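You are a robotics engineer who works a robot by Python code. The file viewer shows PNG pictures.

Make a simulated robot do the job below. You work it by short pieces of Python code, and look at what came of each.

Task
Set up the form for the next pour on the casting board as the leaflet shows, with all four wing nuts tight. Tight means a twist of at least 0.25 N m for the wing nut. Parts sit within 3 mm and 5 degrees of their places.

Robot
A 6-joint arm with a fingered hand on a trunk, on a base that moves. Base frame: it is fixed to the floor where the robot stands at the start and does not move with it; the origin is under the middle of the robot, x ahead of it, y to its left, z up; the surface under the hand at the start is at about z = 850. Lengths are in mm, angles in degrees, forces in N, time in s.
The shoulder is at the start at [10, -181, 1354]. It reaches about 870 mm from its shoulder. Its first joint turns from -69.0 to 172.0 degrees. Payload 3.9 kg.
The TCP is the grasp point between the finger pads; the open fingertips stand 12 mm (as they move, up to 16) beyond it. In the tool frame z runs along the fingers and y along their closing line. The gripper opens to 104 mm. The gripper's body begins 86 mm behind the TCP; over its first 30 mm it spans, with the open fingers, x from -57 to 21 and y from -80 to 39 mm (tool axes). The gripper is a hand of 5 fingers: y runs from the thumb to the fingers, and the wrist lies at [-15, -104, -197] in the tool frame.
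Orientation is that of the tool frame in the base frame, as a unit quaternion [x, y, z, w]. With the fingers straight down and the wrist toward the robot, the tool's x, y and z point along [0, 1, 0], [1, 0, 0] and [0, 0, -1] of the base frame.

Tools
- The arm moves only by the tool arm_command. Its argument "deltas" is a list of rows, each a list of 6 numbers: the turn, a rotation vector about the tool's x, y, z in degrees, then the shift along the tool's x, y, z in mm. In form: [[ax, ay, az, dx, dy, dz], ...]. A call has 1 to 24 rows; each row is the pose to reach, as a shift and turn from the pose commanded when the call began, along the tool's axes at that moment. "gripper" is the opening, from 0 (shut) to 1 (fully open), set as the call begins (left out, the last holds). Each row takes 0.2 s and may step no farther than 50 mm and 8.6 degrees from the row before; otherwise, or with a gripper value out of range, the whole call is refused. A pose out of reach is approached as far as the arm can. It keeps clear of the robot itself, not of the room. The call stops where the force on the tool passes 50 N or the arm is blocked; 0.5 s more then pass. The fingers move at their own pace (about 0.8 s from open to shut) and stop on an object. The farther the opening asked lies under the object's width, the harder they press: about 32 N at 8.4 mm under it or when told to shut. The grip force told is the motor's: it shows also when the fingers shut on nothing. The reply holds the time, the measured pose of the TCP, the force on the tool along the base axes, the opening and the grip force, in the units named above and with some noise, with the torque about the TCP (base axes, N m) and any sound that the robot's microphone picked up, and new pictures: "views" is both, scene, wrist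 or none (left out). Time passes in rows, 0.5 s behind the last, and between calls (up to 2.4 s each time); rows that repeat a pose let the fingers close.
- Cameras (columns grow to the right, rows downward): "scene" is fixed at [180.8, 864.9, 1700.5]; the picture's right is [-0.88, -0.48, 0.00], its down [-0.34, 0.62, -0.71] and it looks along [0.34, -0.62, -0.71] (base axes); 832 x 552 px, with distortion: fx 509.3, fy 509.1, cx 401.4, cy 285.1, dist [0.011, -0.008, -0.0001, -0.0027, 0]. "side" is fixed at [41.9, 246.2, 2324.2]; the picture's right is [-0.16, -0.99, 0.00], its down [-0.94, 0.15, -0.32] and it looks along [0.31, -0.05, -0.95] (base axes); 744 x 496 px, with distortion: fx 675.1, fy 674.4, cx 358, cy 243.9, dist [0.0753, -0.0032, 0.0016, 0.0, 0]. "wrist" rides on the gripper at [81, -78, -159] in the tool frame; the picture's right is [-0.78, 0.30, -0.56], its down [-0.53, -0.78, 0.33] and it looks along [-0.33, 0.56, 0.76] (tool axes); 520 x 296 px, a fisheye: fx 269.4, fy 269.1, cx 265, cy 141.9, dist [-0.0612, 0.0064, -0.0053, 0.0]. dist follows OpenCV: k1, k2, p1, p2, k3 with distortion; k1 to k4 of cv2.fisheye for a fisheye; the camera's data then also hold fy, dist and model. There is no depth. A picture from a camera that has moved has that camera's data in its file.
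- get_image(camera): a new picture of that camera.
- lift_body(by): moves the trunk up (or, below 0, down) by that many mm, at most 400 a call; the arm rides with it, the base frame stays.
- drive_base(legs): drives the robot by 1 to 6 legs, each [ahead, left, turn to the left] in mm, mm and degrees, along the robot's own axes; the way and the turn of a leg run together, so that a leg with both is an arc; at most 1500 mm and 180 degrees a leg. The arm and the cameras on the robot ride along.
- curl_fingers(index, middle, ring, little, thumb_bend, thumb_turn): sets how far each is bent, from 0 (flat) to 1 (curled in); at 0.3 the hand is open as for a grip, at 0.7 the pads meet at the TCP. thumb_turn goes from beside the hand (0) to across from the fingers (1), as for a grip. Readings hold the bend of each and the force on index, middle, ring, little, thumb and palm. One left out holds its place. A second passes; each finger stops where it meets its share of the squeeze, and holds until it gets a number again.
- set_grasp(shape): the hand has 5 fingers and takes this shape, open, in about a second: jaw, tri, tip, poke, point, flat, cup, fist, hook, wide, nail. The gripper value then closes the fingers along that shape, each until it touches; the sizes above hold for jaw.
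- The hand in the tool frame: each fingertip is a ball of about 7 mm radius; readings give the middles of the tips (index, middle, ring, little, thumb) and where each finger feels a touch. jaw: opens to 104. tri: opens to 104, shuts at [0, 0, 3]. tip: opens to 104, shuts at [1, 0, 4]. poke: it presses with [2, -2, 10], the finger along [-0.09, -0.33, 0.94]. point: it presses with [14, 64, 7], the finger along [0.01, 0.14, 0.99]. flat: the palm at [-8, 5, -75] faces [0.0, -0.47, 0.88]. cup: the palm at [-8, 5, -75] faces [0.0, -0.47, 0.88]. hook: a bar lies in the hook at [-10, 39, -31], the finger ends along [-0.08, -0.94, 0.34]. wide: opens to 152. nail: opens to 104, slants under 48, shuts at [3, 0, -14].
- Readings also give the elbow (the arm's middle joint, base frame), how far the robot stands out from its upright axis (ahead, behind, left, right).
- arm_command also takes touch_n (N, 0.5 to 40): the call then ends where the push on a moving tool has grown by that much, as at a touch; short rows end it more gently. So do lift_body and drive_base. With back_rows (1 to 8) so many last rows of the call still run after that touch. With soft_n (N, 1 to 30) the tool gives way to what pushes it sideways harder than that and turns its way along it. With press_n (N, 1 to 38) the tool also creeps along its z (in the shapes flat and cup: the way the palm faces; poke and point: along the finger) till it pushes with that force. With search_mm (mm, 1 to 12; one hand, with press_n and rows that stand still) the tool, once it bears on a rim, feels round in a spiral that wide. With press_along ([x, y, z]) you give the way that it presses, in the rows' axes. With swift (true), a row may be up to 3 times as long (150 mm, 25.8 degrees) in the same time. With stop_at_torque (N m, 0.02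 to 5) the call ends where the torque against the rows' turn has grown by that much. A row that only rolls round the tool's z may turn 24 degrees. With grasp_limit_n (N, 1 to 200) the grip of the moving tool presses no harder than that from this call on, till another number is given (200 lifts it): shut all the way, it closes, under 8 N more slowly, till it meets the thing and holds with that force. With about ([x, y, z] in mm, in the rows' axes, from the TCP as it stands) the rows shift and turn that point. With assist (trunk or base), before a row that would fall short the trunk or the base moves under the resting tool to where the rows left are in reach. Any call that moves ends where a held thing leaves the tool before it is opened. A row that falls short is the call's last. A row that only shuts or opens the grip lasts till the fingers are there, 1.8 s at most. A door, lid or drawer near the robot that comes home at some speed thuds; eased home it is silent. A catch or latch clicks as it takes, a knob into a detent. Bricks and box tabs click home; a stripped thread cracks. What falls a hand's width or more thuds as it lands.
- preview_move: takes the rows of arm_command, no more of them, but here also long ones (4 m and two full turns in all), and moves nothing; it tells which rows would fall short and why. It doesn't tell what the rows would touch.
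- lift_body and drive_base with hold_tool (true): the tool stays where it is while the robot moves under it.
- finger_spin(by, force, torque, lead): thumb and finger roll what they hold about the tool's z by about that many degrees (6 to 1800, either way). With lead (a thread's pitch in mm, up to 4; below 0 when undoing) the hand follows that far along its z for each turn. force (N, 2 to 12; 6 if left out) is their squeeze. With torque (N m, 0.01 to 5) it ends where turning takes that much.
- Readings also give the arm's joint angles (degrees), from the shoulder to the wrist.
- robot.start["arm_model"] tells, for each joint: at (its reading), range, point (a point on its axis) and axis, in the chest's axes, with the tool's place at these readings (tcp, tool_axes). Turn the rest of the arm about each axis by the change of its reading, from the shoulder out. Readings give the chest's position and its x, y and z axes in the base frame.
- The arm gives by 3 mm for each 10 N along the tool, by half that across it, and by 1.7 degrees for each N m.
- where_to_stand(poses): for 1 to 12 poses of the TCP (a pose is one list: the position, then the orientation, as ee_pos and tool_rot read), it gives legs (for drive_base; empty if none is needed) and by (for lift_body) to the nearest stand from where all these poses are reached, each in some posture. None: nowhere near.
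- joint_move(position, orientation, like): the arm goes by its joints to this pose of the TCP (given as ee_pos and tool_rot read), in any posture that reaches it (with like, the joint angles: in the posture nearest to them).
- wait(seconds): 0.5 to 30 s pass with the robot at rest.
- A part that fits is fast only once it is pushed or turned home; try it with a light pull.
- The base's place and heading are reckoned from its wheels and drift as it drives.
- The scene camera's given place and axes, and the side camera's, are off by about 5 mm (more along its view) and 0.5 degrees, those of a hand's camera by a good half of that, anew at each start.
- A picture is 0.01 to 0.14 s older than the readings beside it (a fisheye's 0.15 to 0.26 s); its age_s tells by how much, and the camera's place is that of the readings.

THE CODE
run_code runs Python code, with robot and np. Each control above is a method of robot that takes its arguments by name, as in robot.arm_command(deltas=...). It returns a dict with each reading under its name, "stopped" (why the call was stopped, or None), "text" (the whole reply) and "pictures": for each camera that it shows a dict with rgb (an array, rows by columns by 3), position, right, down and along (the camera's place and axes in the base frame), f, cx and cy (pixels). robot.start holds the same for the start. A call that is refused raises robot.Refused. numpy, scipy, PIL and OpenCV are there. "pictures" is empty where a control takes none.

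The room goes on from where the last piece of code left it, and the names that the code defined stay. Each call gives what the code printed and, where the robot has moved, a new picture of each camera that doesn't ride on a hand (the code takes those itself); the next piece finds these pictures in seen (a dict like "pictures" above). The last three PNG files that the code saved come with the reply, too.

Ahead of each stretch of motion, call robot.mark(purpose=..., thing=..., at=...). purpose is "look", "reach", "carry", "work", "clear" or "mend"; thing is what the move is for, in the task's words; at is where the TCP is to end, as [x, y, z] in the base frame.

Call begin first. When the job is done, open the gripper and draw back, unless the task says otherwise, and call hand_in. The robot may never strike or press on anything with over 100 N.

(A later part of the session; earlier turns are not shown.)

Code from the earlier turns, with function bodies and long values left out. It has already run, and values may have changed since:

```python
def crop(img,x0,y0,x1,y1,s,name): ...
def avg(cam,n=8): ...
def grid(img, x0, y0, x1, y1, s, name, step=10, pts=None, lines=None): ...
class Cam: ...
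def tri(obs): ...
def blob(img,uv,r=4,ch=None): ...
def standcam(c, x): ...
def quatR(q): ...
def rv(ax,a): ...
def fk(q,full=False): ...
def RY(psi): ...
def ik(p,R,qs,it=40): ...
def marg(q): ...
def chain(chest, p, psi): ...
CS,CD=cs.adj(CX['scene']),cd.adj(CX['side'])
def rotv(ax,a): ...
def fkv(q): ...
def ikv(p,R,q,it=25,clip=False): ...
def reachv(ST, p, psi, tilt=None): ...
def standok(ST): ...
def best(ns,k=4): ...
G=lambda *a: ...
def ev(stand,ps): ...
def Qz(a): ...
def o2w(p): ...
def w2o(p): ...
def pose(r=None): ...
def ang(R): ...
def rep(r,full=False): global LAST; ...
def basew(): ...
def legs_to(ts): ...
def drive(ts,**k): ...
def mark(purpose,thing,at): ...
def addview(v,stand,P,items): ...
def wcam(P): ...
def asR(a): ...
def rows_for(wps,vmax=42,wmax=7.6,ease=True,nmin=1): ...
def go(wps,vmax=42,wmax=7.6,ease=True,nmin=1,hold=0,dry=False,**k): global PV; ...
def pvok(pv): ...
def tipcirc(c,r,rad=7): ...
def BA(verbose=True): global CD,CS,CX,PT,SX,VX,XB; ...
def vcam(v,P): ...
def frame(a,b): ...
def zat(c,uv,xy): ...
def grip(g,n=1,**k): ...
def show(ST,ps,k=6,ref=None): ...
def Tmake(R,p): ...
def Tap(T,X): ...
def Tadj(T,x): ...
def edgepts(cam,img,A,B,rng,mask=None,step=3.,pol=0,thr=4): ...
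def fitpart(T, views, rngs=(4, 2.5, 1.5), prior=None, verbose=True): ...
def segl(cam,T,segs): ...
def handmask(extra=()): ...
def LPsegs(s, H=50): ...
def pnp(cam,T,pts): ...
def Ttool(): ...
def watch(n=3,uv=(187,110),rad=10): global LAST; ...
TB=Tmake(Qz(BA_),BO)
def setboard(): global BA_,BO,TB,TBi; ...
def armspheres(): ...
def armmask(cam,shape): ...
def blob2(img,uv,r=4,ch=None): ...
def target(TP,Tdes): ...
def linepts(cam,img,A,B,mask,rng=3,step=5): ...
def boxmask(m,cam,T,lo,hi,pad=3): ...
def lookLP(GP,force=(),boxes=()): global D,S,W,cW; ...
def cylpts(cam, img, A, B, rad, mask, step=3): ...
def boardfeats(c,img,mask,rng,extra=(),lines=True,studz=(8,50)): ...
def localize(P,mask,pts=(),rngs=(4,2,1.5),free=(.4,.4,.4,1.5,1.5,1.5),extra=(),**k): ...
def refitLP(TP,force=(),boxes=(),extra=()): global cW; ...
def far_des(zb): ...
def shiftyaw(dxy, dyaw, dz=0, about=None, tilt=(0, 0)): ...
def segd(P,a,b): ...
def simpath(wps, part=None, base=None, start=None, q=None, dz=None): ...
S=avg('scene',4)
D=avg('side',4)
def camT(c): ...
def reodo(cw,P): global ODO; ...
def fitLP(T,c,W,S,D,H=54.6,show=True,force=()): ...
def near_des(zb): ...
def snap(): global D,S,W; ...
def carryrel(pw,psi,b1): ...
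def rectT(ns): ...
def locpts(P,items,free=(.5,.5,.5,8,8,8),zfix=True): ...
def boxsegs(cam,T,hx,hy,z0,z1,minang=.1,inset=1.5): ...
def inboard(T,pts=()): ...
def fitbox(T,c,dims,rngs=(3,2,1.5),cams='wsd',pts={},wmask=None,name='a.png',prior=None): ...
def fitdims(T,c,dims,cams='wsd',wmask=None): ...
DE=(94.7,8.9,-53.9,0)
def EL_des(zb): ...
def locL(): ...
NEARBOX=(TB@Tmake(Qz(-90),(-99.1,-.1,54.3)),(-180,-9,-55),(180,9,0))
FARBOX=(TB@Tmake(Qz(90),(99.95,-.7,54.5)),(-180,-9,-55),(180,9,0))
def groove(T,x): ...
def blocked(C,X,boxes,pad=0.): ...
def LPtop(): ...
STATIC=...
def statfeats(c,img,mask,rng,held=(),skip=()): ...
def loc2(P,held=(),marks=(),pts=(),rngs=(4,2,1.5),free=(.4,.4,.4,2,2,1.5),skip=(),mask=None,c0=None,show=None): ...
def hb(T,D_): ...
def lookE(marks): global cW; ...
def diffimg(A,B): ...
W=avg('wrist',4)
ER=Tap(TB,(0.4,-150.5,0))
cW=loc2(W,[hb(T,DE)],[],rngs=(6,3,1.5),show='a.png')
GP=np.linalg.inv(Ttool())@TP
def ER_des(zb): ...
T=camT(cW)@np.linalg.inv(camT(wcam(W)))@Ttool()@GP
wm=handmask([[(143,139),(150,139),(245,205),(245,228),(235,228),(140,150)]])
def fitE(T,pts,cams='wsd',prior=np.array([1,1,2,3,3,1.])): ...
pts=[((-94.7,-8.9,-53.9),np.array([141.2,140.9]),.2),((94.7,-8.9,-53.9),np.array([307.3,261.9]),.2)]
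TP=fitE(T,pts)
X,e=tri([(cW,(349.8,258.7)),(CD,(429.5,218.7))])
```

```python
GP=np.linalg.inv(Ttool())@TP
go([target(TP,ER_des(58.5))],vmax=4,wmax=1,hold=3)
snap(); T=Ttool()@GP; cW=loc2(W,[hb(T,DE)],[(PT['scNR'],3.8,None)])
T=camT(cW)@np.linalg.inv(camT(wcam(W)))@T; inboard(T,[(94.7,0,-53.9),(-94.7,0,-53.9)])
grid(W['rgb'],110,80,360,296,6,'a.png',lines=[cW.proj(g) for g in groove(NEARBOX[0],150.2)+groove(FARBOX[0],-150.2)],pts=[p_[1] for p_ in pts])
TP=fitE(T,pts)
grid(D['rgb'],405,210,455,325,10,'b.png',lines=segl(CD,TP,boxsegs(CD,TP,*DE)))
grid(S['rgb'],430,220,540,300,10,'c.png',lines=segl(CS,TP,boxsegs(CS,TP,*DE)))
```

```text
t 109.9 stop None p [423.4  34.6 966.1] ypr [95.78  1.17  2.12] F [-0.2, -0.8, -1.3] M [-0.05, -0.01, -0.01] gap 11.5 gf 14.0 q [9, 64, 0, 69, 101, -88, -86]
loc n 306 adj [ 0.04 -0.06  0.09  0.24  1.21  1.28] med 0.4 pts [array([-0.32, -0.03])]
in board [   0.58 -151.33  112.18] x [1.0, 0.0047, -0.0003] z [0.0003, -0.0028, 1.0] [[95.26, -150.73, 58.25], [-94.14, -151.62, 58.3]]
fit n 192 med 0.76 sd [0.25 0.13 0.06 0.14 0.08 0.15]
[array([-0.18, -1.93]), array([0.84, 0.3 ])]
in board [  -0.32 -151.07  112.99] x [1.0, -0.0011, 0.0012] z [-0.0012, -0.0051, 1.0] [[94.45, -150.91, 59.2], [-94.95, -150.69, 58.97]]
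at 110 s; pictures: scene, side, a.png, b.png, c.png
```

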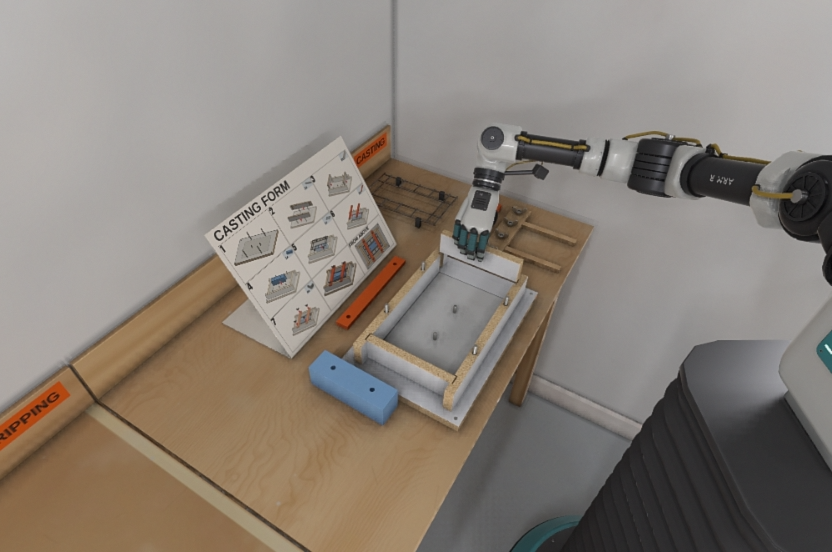

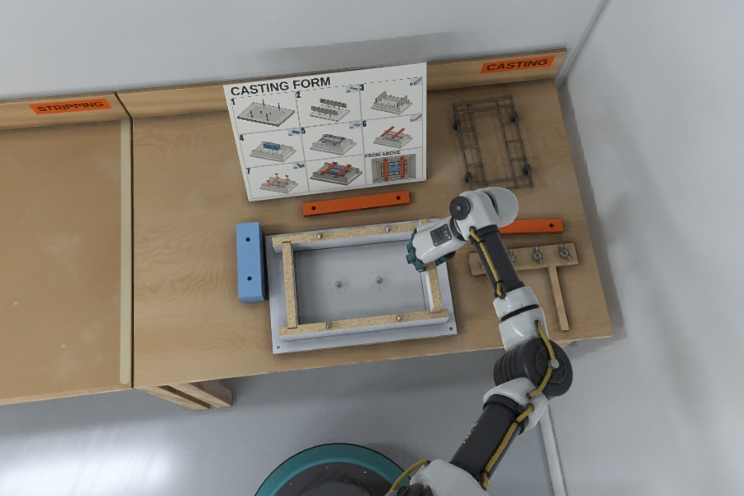

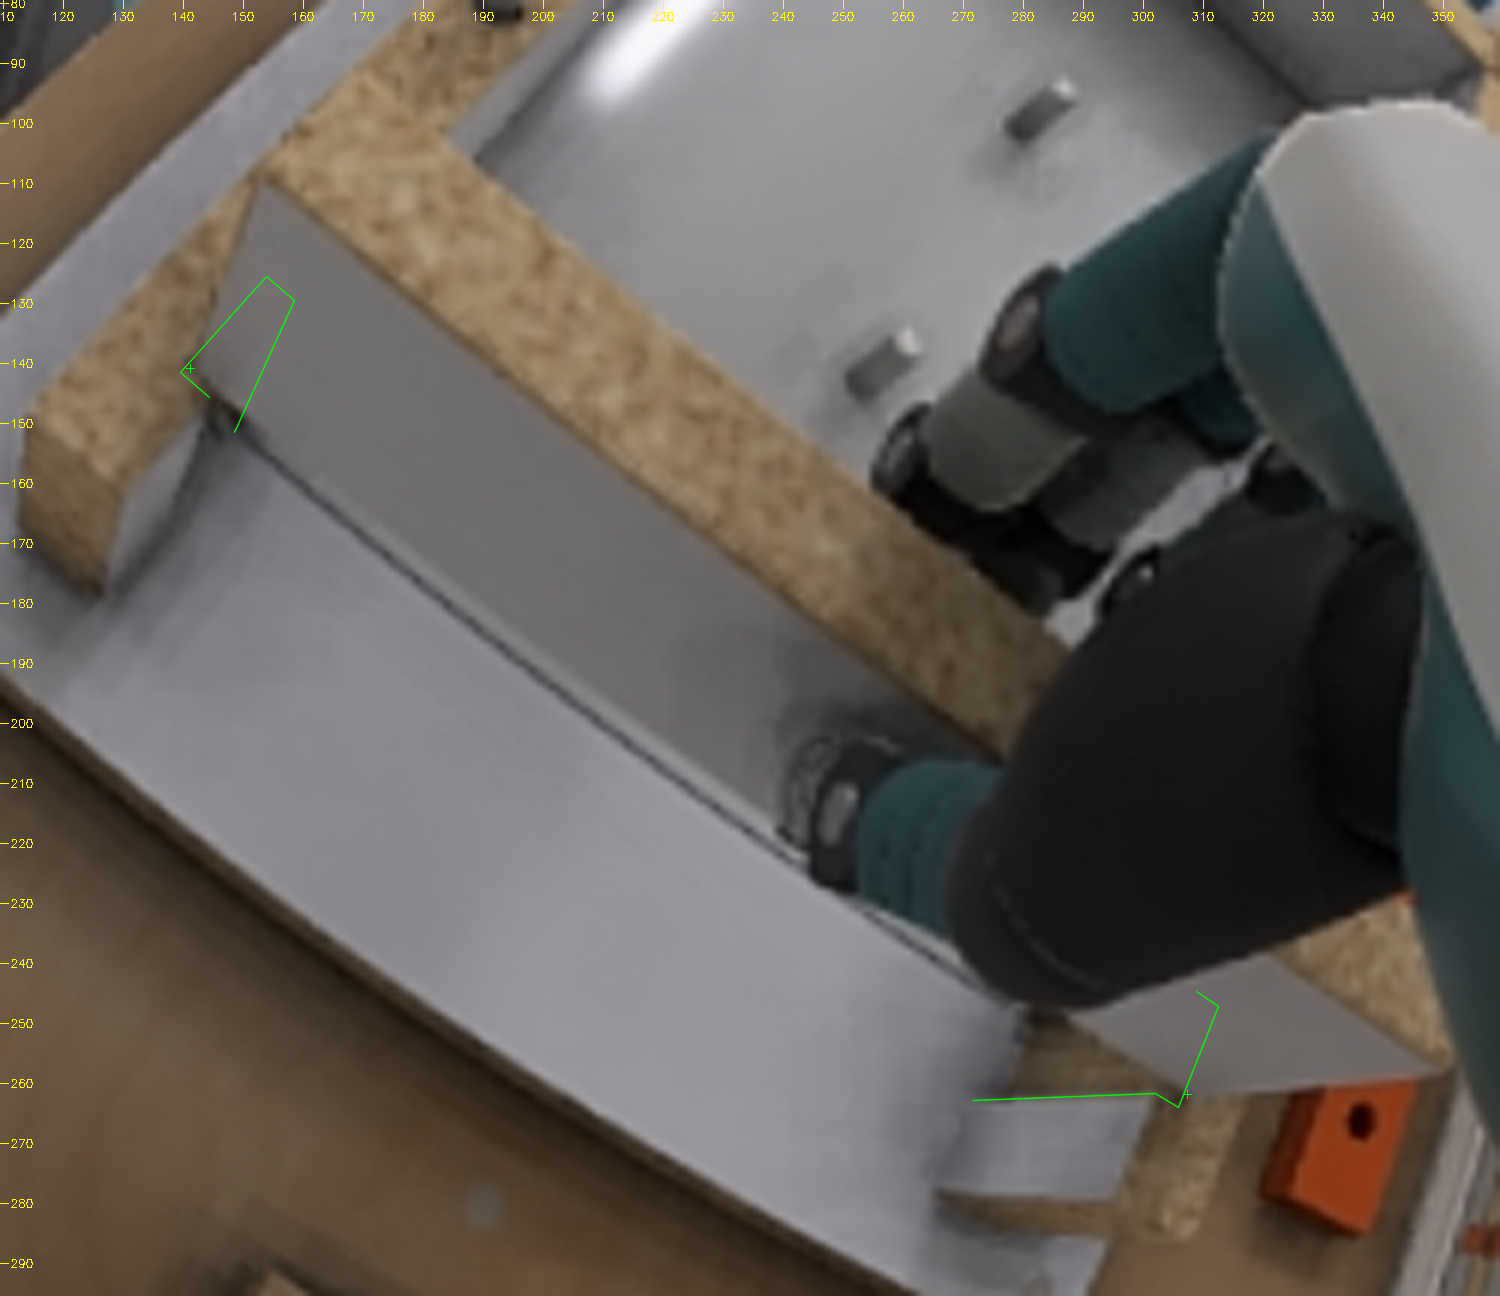

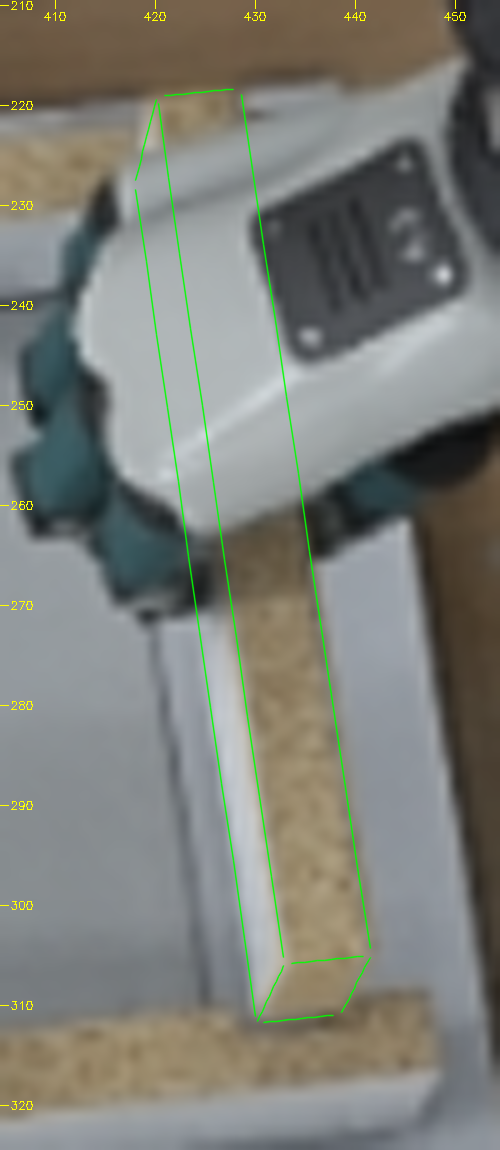

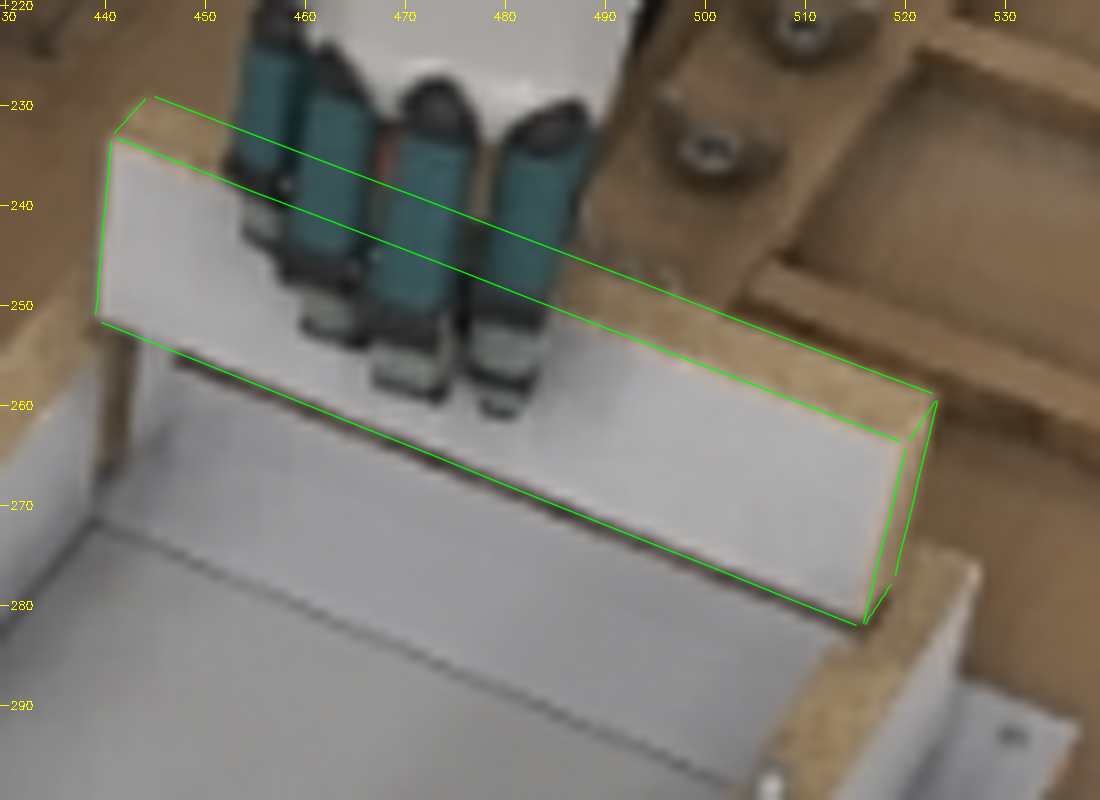

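```python
GP=np.linalg.inv(Ttool())@TP
r=go([shiftyaw((.4,.7),0,-1),shiftyaw((.4,.7),0,-2.5),shiftyaw((.4,.7),0,-15)],vmax=1.6,ease=False,touch_n=5)
print(Tap(TBi@Ttool()@GP,(0,0,-53.9)))
```

```text
t 111.7 stop stopped in row 6: the force on the tool changed by as much as was asked; the commanded pose now lies on the row's line, as far along as the tool got p [423.9  35.  960.4] ypr [95.78  1.17  2.12] F [0.3, 0.1, 0.4] M [-0.02, -0.03, 0.02] gap 10.9 gf 14.1 q [9, 64, 0, 68, 100, -88, -86]
[   0.23 -150.38   53.39]
at 112 s; pictures: scene, side
```

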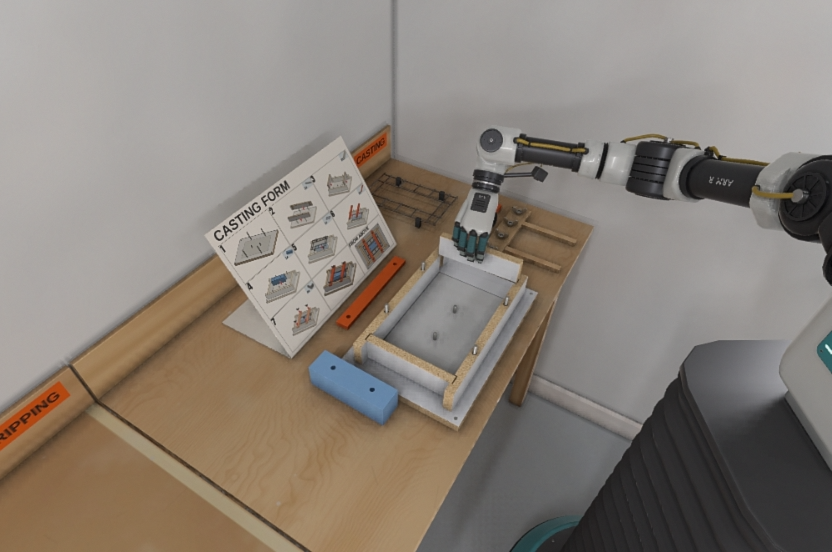

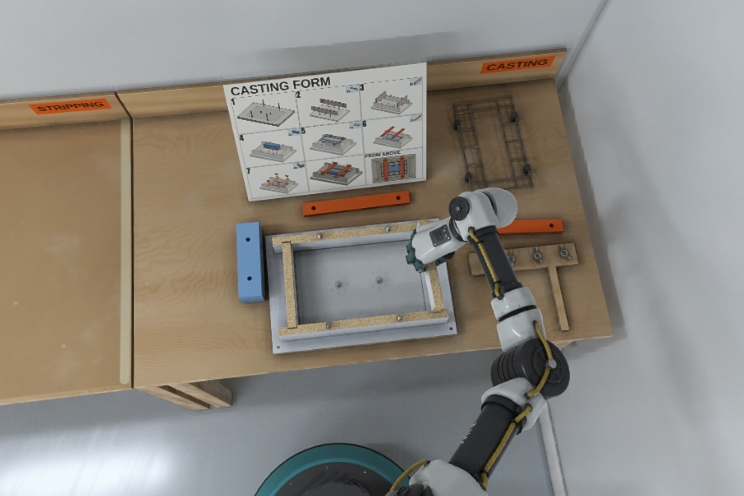

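```python
r=rep(robot.wait(seconds=0.5)); print(r['mean force'])
snap(); T=Ttool()@GP; cW=loc2(W,[hb(T,DE)],[(PT['scNR'],3.8,None)])
grid(W['rgb'],120,95,185,170,13,'a.png',step=5); grid(W['rgb'],265,225,360,285,12,'b.png',step=5)
T=camT(cW)@np.linalg.inv(camT(wcam(W)))@T
TP=fitE(T,[])
grid(S['rgb'],430,220,540,300,10,'c.png',lines=segl(CS,TP,boxsegs(CS,TP,*DE)))
print(cW.proj(Tap(TP,[(-94.7,-8.9,-53.9),(94.7,-8.9,-53.9)])),[cW.proj(g[0]) for g in (groove(NEARBOX[0],150.2),groove(FARBOX[0],-150.2))])
```

```text
t 112.2 stop None p [423.5  35.3 960.6] ypr [95.78  1.05  2.11] F [0.0, -0.1, -0.9] M [0.01, 0.02, 0.03] gap 11.7 gf 13.5 q [9, 64, 0, 69, 100, -88, -86]
[-0.18, 0.07, -0.55]
loc n 284 adj [-0.08  0.07 -0.01 -0.46 -0.14  0.93] med 0.39 pts [array([-0.43, -0.09])]
fit n 170 med 0.59 sd [0.32 0.15 0.07 0.16 0.08 0.16]
[]
in board [  -0.92 -151.24  108.02] x [0.9997, 0.023, 0.0005] z [0.0001, -0.0239, 0.9997] [[93.75, -147.78, 54.18], [-95.6, -152.13, 54.09]]
[[138.86 140.7 ]
 [308.37 259.95]] [array([[158.95, 127.87],
       [154.17, 123.74],
       [139.55, 139.96],
       [144.5 , 144.29]]), array([[304.98, 262.23],
       [308.78, 264.52],
       [315.39, 247.33],
       [311.76, 244.9 ]])]
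at 112 s; pictures: scene, side, a.png, b.png, c.png
```

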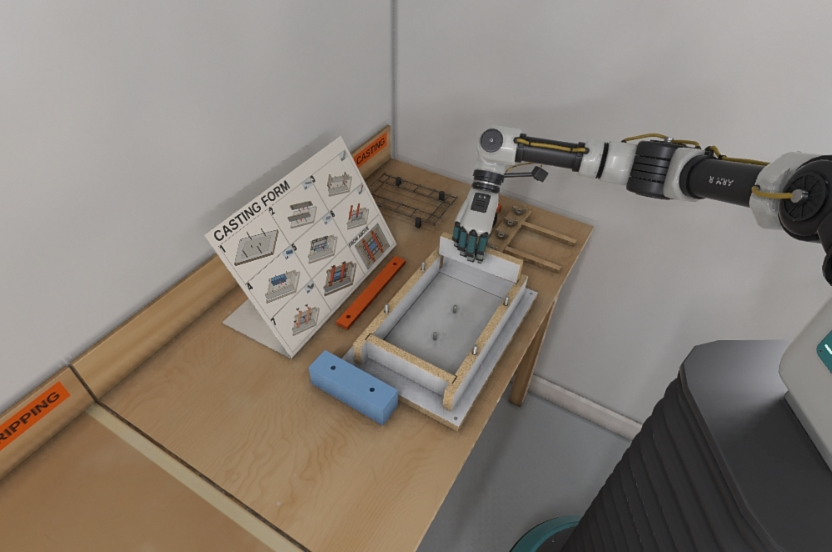

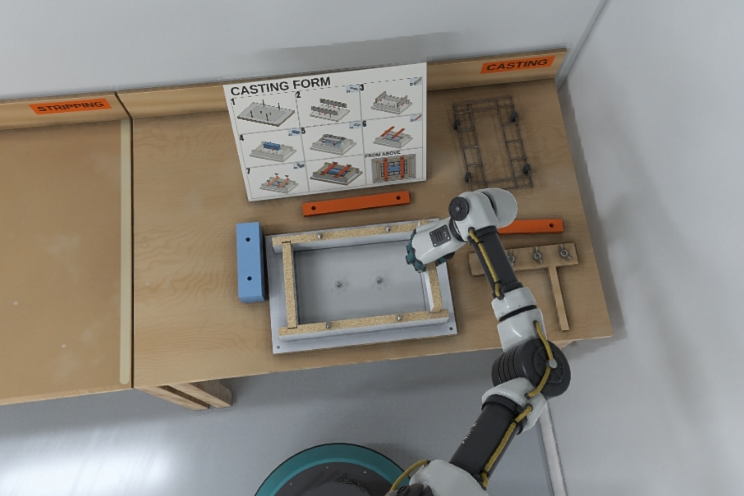

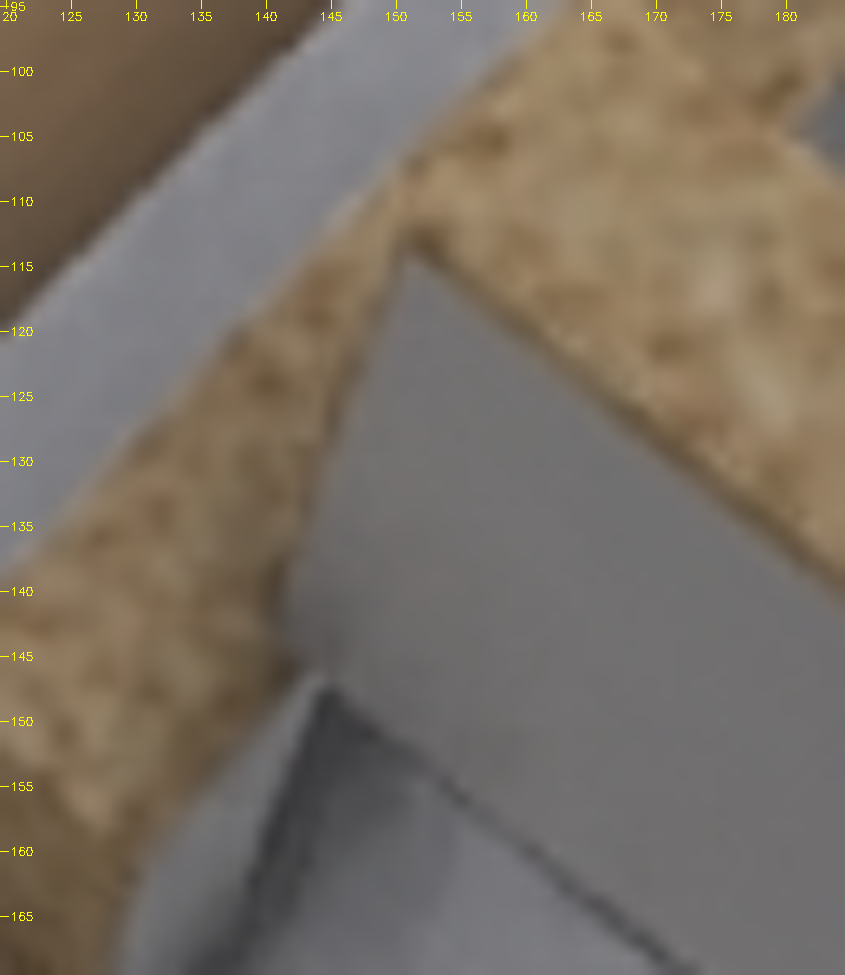

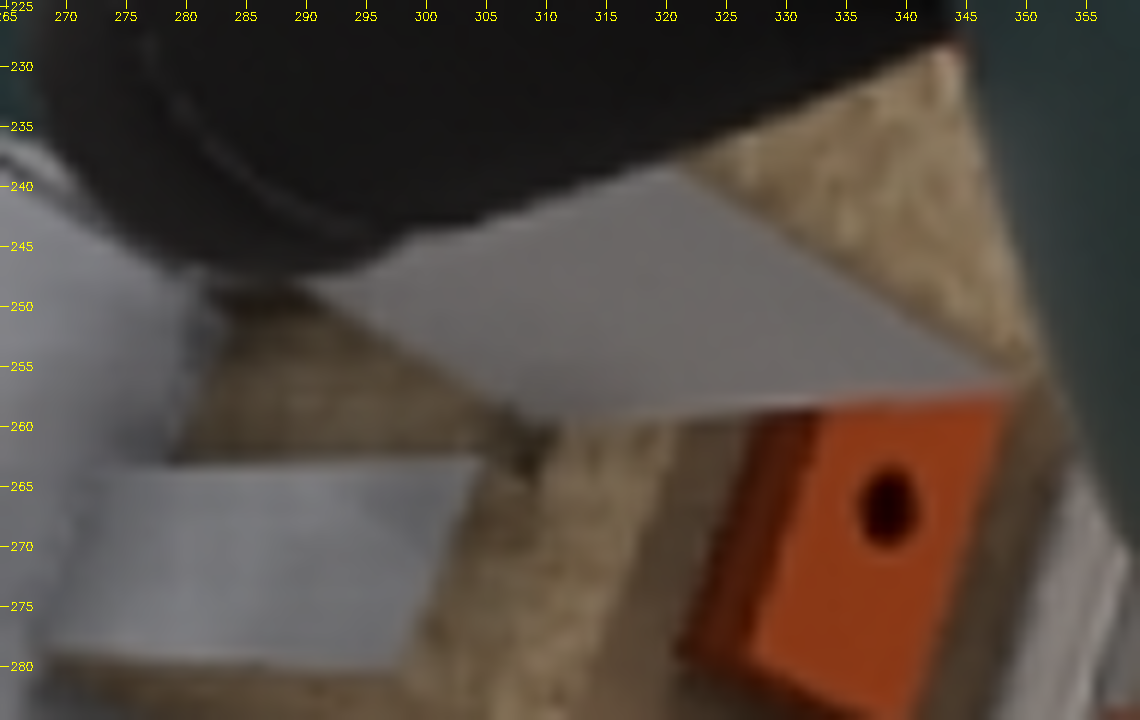

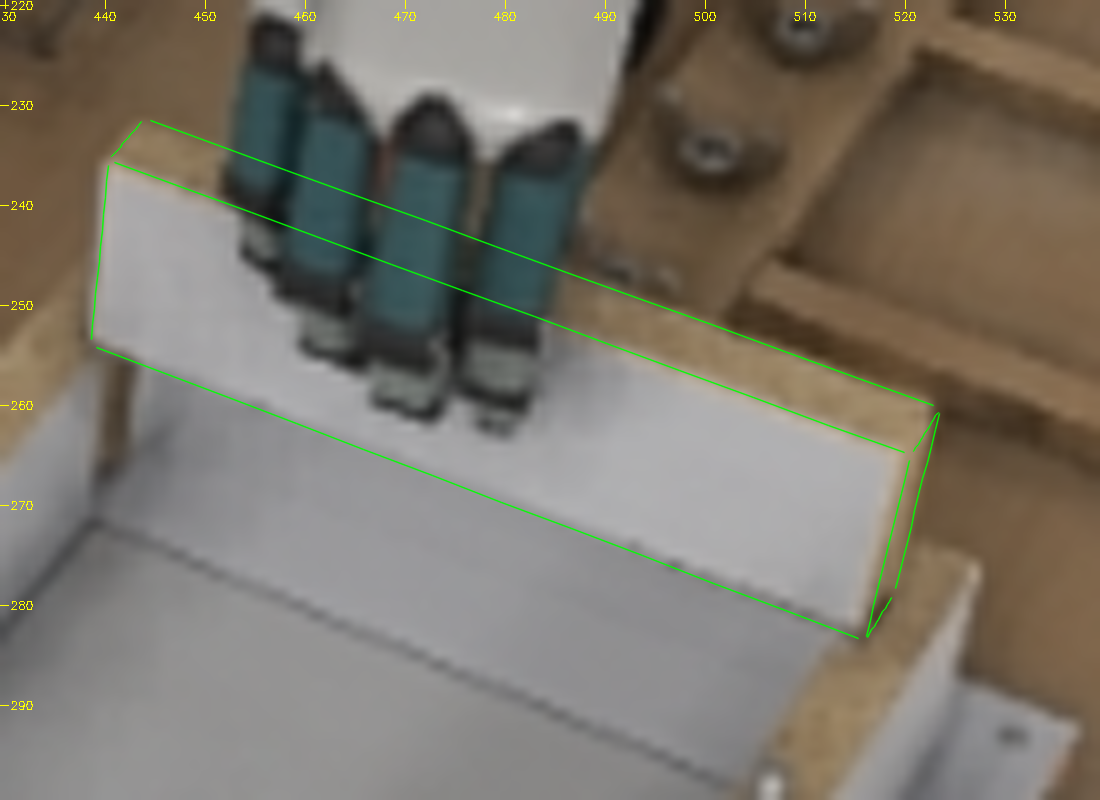

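```python
mark('mend','end panel',pose()[0])
GP=np.linalg.inv(Ttool())@TP
go([shiftyaw((.6,0),-1.7,2,(0,-150.3,54),tilt=(-.7,0))],hold=3)
snap(); T=Ttool()@GP; cW=loc2(W,[hb(T,DE)],[(PT['scNR'],3.8,None)])
grid(W['rgb'],120,95,185,170,13,'a.png',step=5); grid(W['rgb'],265,225,360,285,12,'b.png',step=5)
T=camT(cW)@np.linalg.inv(camT(wcam(W)))@T
TP=fitE(T,[])
print(cW.proj(Tap(TP,[(-94.7,-8.9,-53.9),(94.7,-8.9,-53.9)])),[cW.proj(g[0]) for g in (groove(NEARBOX[0],150.2),groove(FARBOX[0],-150.2))])
```

```text
t 113.1 stop None p [424.2  34.5 961.2] ypr [94.17  0.85  1.98] F [0.2, 0.5, -1.4] M [0.0, -0.01, 0.0] gap 11.7 gf 14.1 q [7, 65, 0, 70, 102, -86, -84]
loc n 299 adj [-0.02 -0.07  0.   -0.28  0.72  0.18] med 0.4 pts [array([-0.24, -0.16])]
fit n 117 med 0.45 sd [0.32 0.18 0.09 0.17 0.11 0.2 ]
[]
in board [   0.73 -150.7   108.96] x [1.0, -0.0081, 0.0004] z [-0.0006, -0.0204, 0.9998] [[95.46, -150.36, 55.11], [-93.94, -148.84, 55.03]]
[[140.54 141.43]
 [308.62 260.77]] [array([[156.49, 130.13],
       [151.61, 126.09],
       [137.43, 142.94],
       [142.49, 147.16]]), array([[304.51, 260.35],
       [308.32, 262.52],
       [314.6 , 245.26],
       [310.96, 242.95]])]
at 113 s; pictures: scene, side, a.png, b.png
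```

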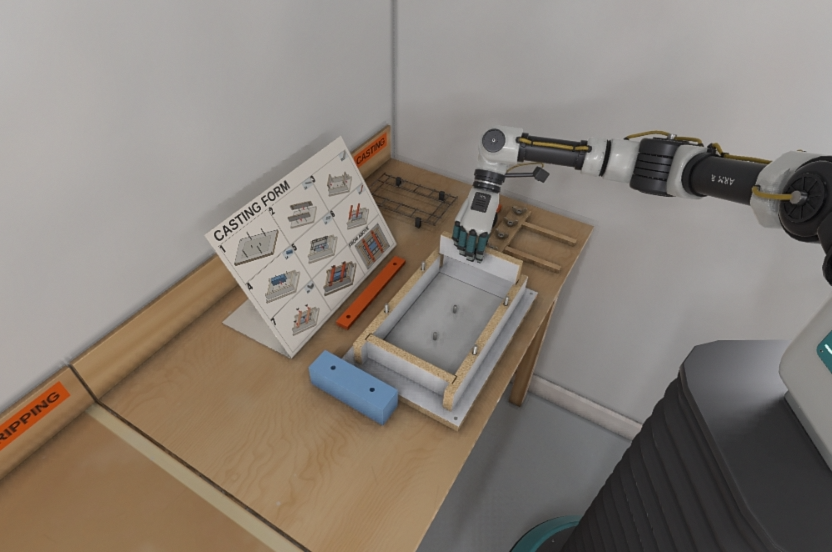

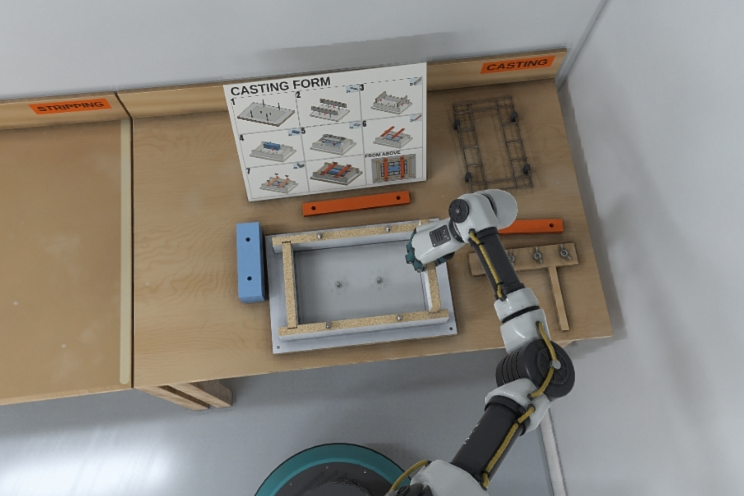

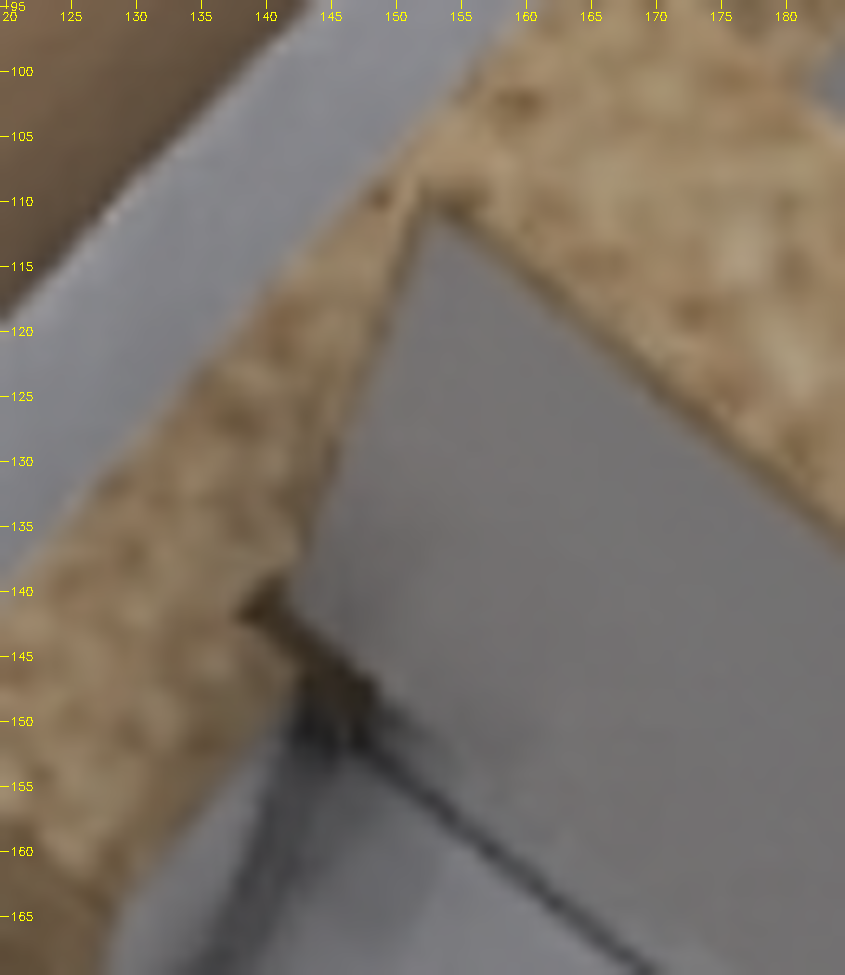

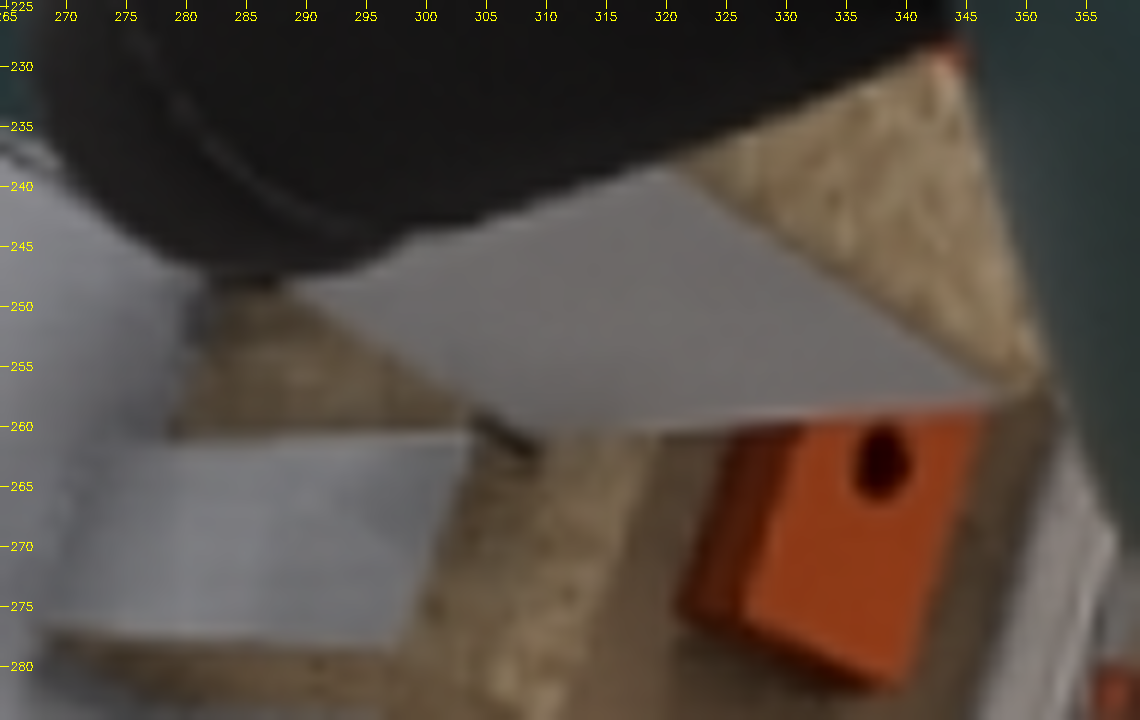

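```python
mark('carry','end panel',(ER[0],ER[1],906))
GP=np.linalg.inv(Ttool())@TP
r=go([shiftyaw((-.2,-.7),0,-.3),shiftyaw((-.2,-.7),0,-1.5),shiftyaw((-.2,-.7),0,-12)],vmax=1.3,ease=False,touch_n=5)
print(Tap(TBi@Ttool()@GP,(0,0,-53.9)))
```

```text
t 115.4 stop None p [424.6  34.  951.6] ypr [94.17  0.85  1.98] F [-0.7, -0.4, -0.7] M [-0.02, -0.01, -0.03] gap 11.7 gf 13.9 q [8, 63, 0, 68, 100, -86, -85]
[   1.18 -150.08   45.47]
at 115 s; pictures: scene, side
```

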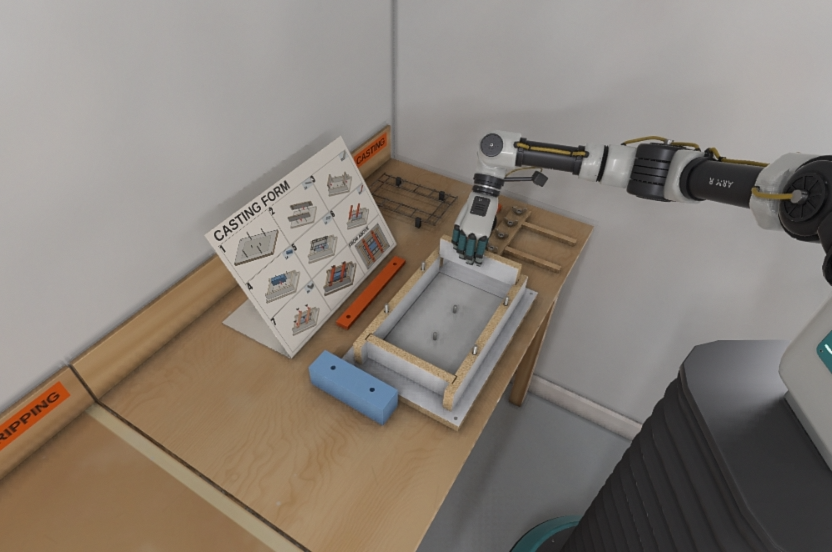

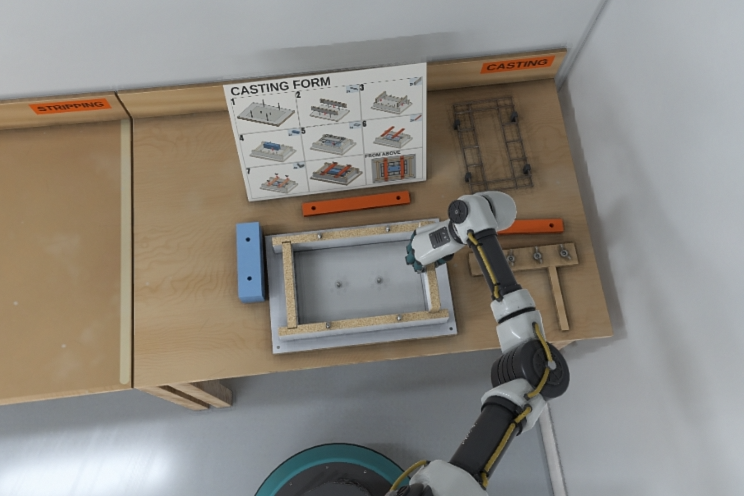

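```python
r=go([shiftyaw((-.3,.8),0,-50)],vmax=5,ease=False,touch_n=7)
print(Tap(TBi@Ttool()@GP,(0,0,-53.9)))
snap(); grid(W['rgb'],0,0,520,296,2.8,'a.png',step=20)
old={n:PT[n].copy() for n in('Bf','Bn')}
for n,a,b in [('Bf2',(333,367.5),(247.5,239.5)),('Bn2',(372.5,390),(249,278.5))]:
    a=blob2(S['rgb'],a,3.6); b=blob2(D['rgb'],b,3.4); PT[n],e=tri([(CS,a),(CD,b)]); print(n,PT[n],e)
o,Rm=frame('Bf2','Bn2'); TBk=Tmake(Rm.T,o); print(o,np.degrees(np.arctan2(Rm[0,1],Rm[0,0])),np.linalg.norm(PT['Bf2']-PT['Bn2']))
T2,d=fitdims(TBk,cW,(85,25,-54),cams='sd'); print(T2[:3,3])
grid(S['rgb'],295,340,410,435,9,'b.png',lines=segl(CS,T2,boxsegs(CS,T2,d[0],d[1],-d[2],0)))
for s in [tuple(basew())+(0,)]: ev(s,[((o[0],o[1],884),89),((o[0],o[1],990),89)])
```

```text
t 118.4 stop stopped in row 11: the force on the tool changed by as much as was asked; the commanded pose now lies on the row's line, as far along as the tool got p [423.8  35.6 905.7] ypr [94.16  0.86  1.86] F [0.1, -0.4, 0.2] M [-0.02, -0.02, 0.04] gap 12.2 gf 13.5 q [13, 56, 0, 61, 92, -88, -91]
[   0.39 -148.51   -0.43]
Bf2 [562.16 413.9  900.63] [array([0.01, 0.01]), array([-0.  , -0.01])]
Bn2 [472.4  420.34 900.42] [array([0.01, 0.01]), array([-0.  , -0.01])]
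[517.28 417.12 900.52] -4.107845301867641 89.9971068233432
dims [85.03 25.11 52.02] med 0.2 sd [0.59 0.16 0.07 0.18 0.09 0.34 0.11 0.09 0.51]
[516.88 417.   900.75]
(np.float64(-144.18381712528816), np.float64(341.0599232050997), np.float64(29.05009198385593), 0) (np.float64(517.2780488389836), np.float64(417.1202469092801), 884) 89 -99 [62, 12, 0, 14, 44, -68, -84] elbow [ 246.  278. 1227.]
(np.float64(-144.18381712528816), np.float64(341.0599232050997), np.float64(29.05009198385593), 0) (np.float64(517.2780488389836), np.float64(417.1202469092801), 990) 89 25 [50, 13, 0, 55, 43, -90, -63] elbow [ 222.  253. 1172.]
at 118 s; pictures: scene, side, a.png, b.png
```

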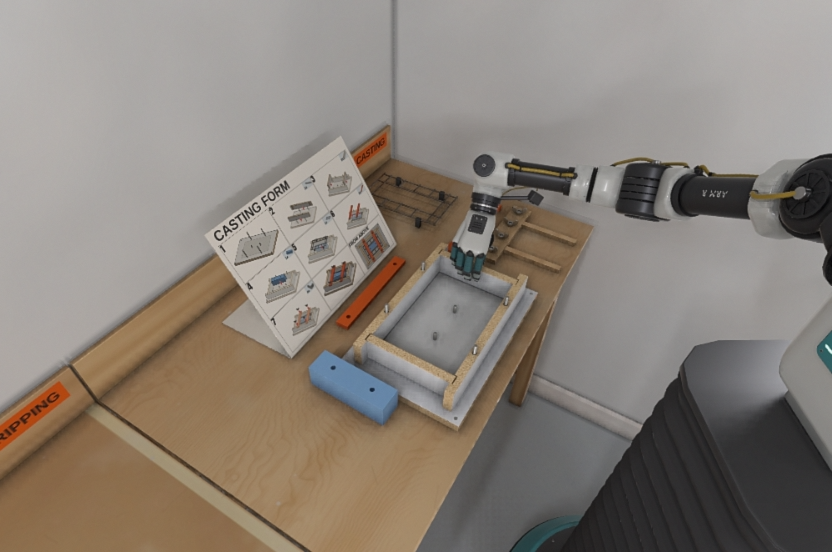

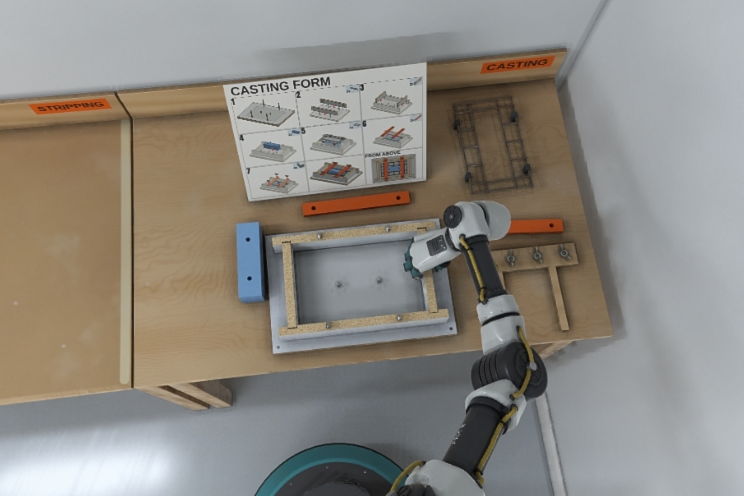

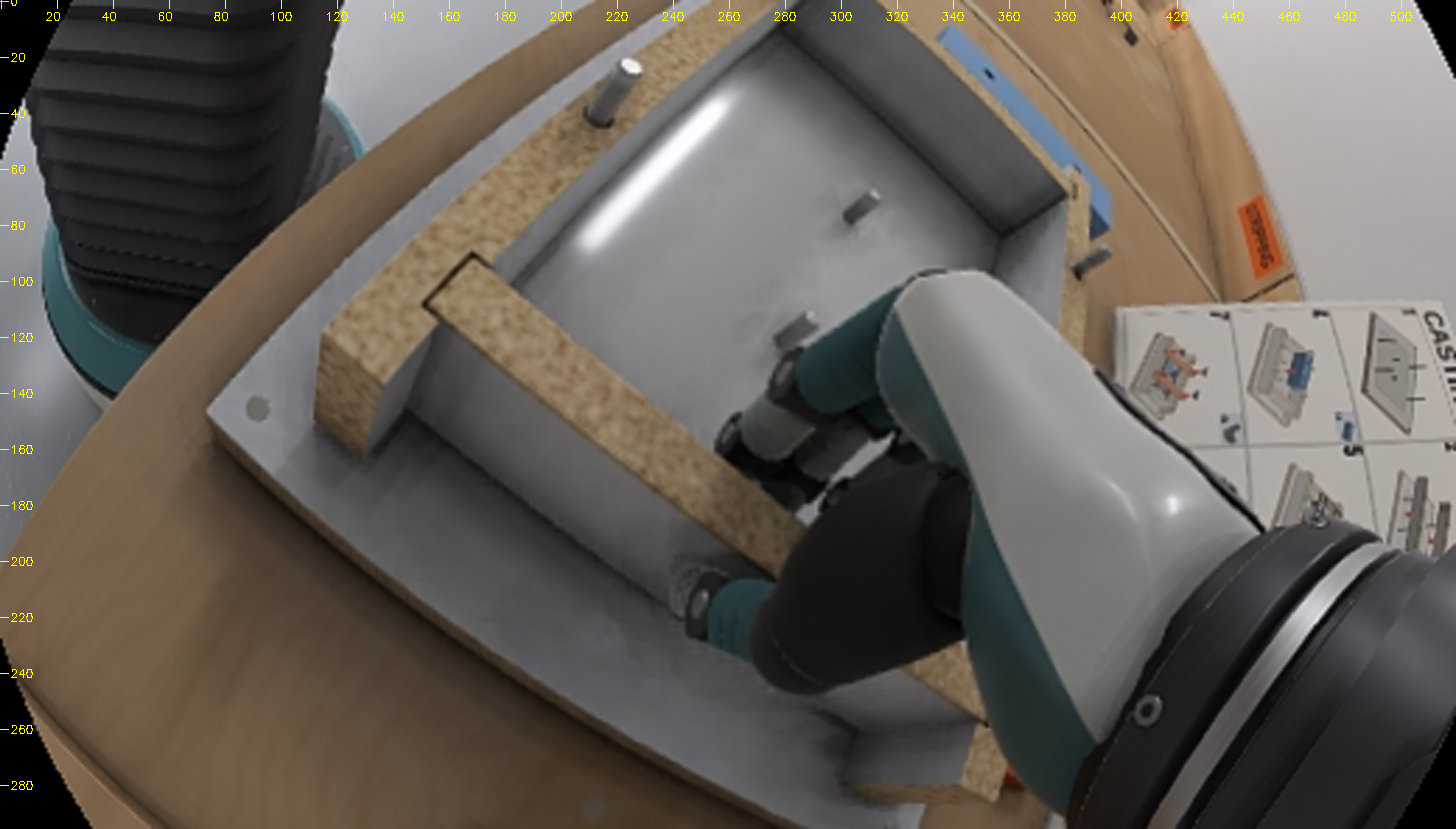

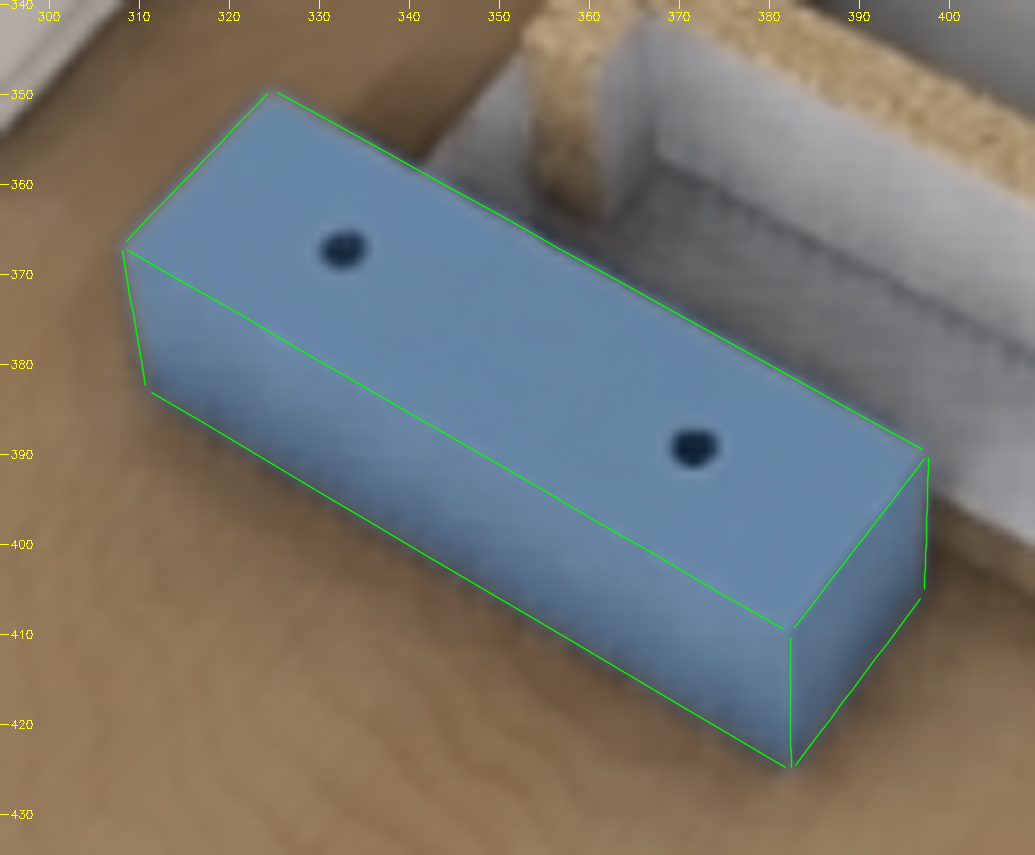

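```python
STATIC['ER']=(TB@Tmake(np.eye(3),(.3,-150.3,54)),(-94.7,-8.9,-53.9),(94.7,8.9,0)); STATIC['block']=(TBk,(-85,-25,-54),(85,25,0))
p,R=pose(); mark('clear','end panel',p+[0,0,50])
grip(32/104)
bk=TBk[:3,3]; mark('reach','block',(bk[0],bk[1],884))
b1=(-92,335,29); pw,ps=carryrel((bk[0]-3,bk[1],950),90,b1); print(pw,ps)
go([(p+[0,0,30],R),(p+[2,25,58],93),((450,330,965),91),(pw,ps)],gripper=66/104)
drive([b1])
rep(robot.wait(seconds=0.5)); snap()
grid(W['rgb'],0,0,520,296,2.8,'a.png',step=20,pts=wcam(W).proj(np.array([PT[n] for n in PT if n.startswith(('s','bd','r')) or n.endswith('2')])))
```

```text
t 119.6 stop None p [423.9  36.1 905.3] ypr [94.17  0.85  1.98] F [0.3, -0.9, -0.4] M [-0.02, 0.02, -0.01] gap 31.4 gf 0.0 q [13, 56, 0, 60, 92, -88, -91]
[[6.4, 22.7, 4.0], [-11.1, 23.8, 3.6], [-28.4, 24.4, 0.3], [-43.8, 24.8, -11.4], [0.1, -23.9, 2.5]] [0.0, 0.0, 0.1, 0.0, 0.0, 0.0]
[462.02 423.71 950.  ] 90.05009198385594
t 122.6 stop None p [462.8 422.6 947.3] ypr [89.91 -0.23  0.12] F [0.1, 0.0, 0.1] M [0.0, -0.03, -0.02] gap 66.3 gf 0.1 q [37, 11, 0, 72, 42, -90, -59]
t 124.2 stop None p [517.3 415.1 946.6] ypr [89.79 -0.34  0.23] F [0.4, 1.0, 0.4] M [0.0, -0.02, 0.02] gap 66.3 gf 0.0 q [36, 11, 0, 72, 42, -91, -59]
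legs [[42.8, -30.7, -0.1]] base [-88.34 335.32  28.85]
t 124.8 stop None p [515.9 416.6 947.9] ypr [89.79 -0.34  0.23] F [-0.1, 0.1, -0.6] M [0.01, 0.01, 0.0] gap 66.3 gf 0.1 q [37, 11, 0, 71, 42, -90, -59]
at 125 s; pictures: scene, side, a.png
```

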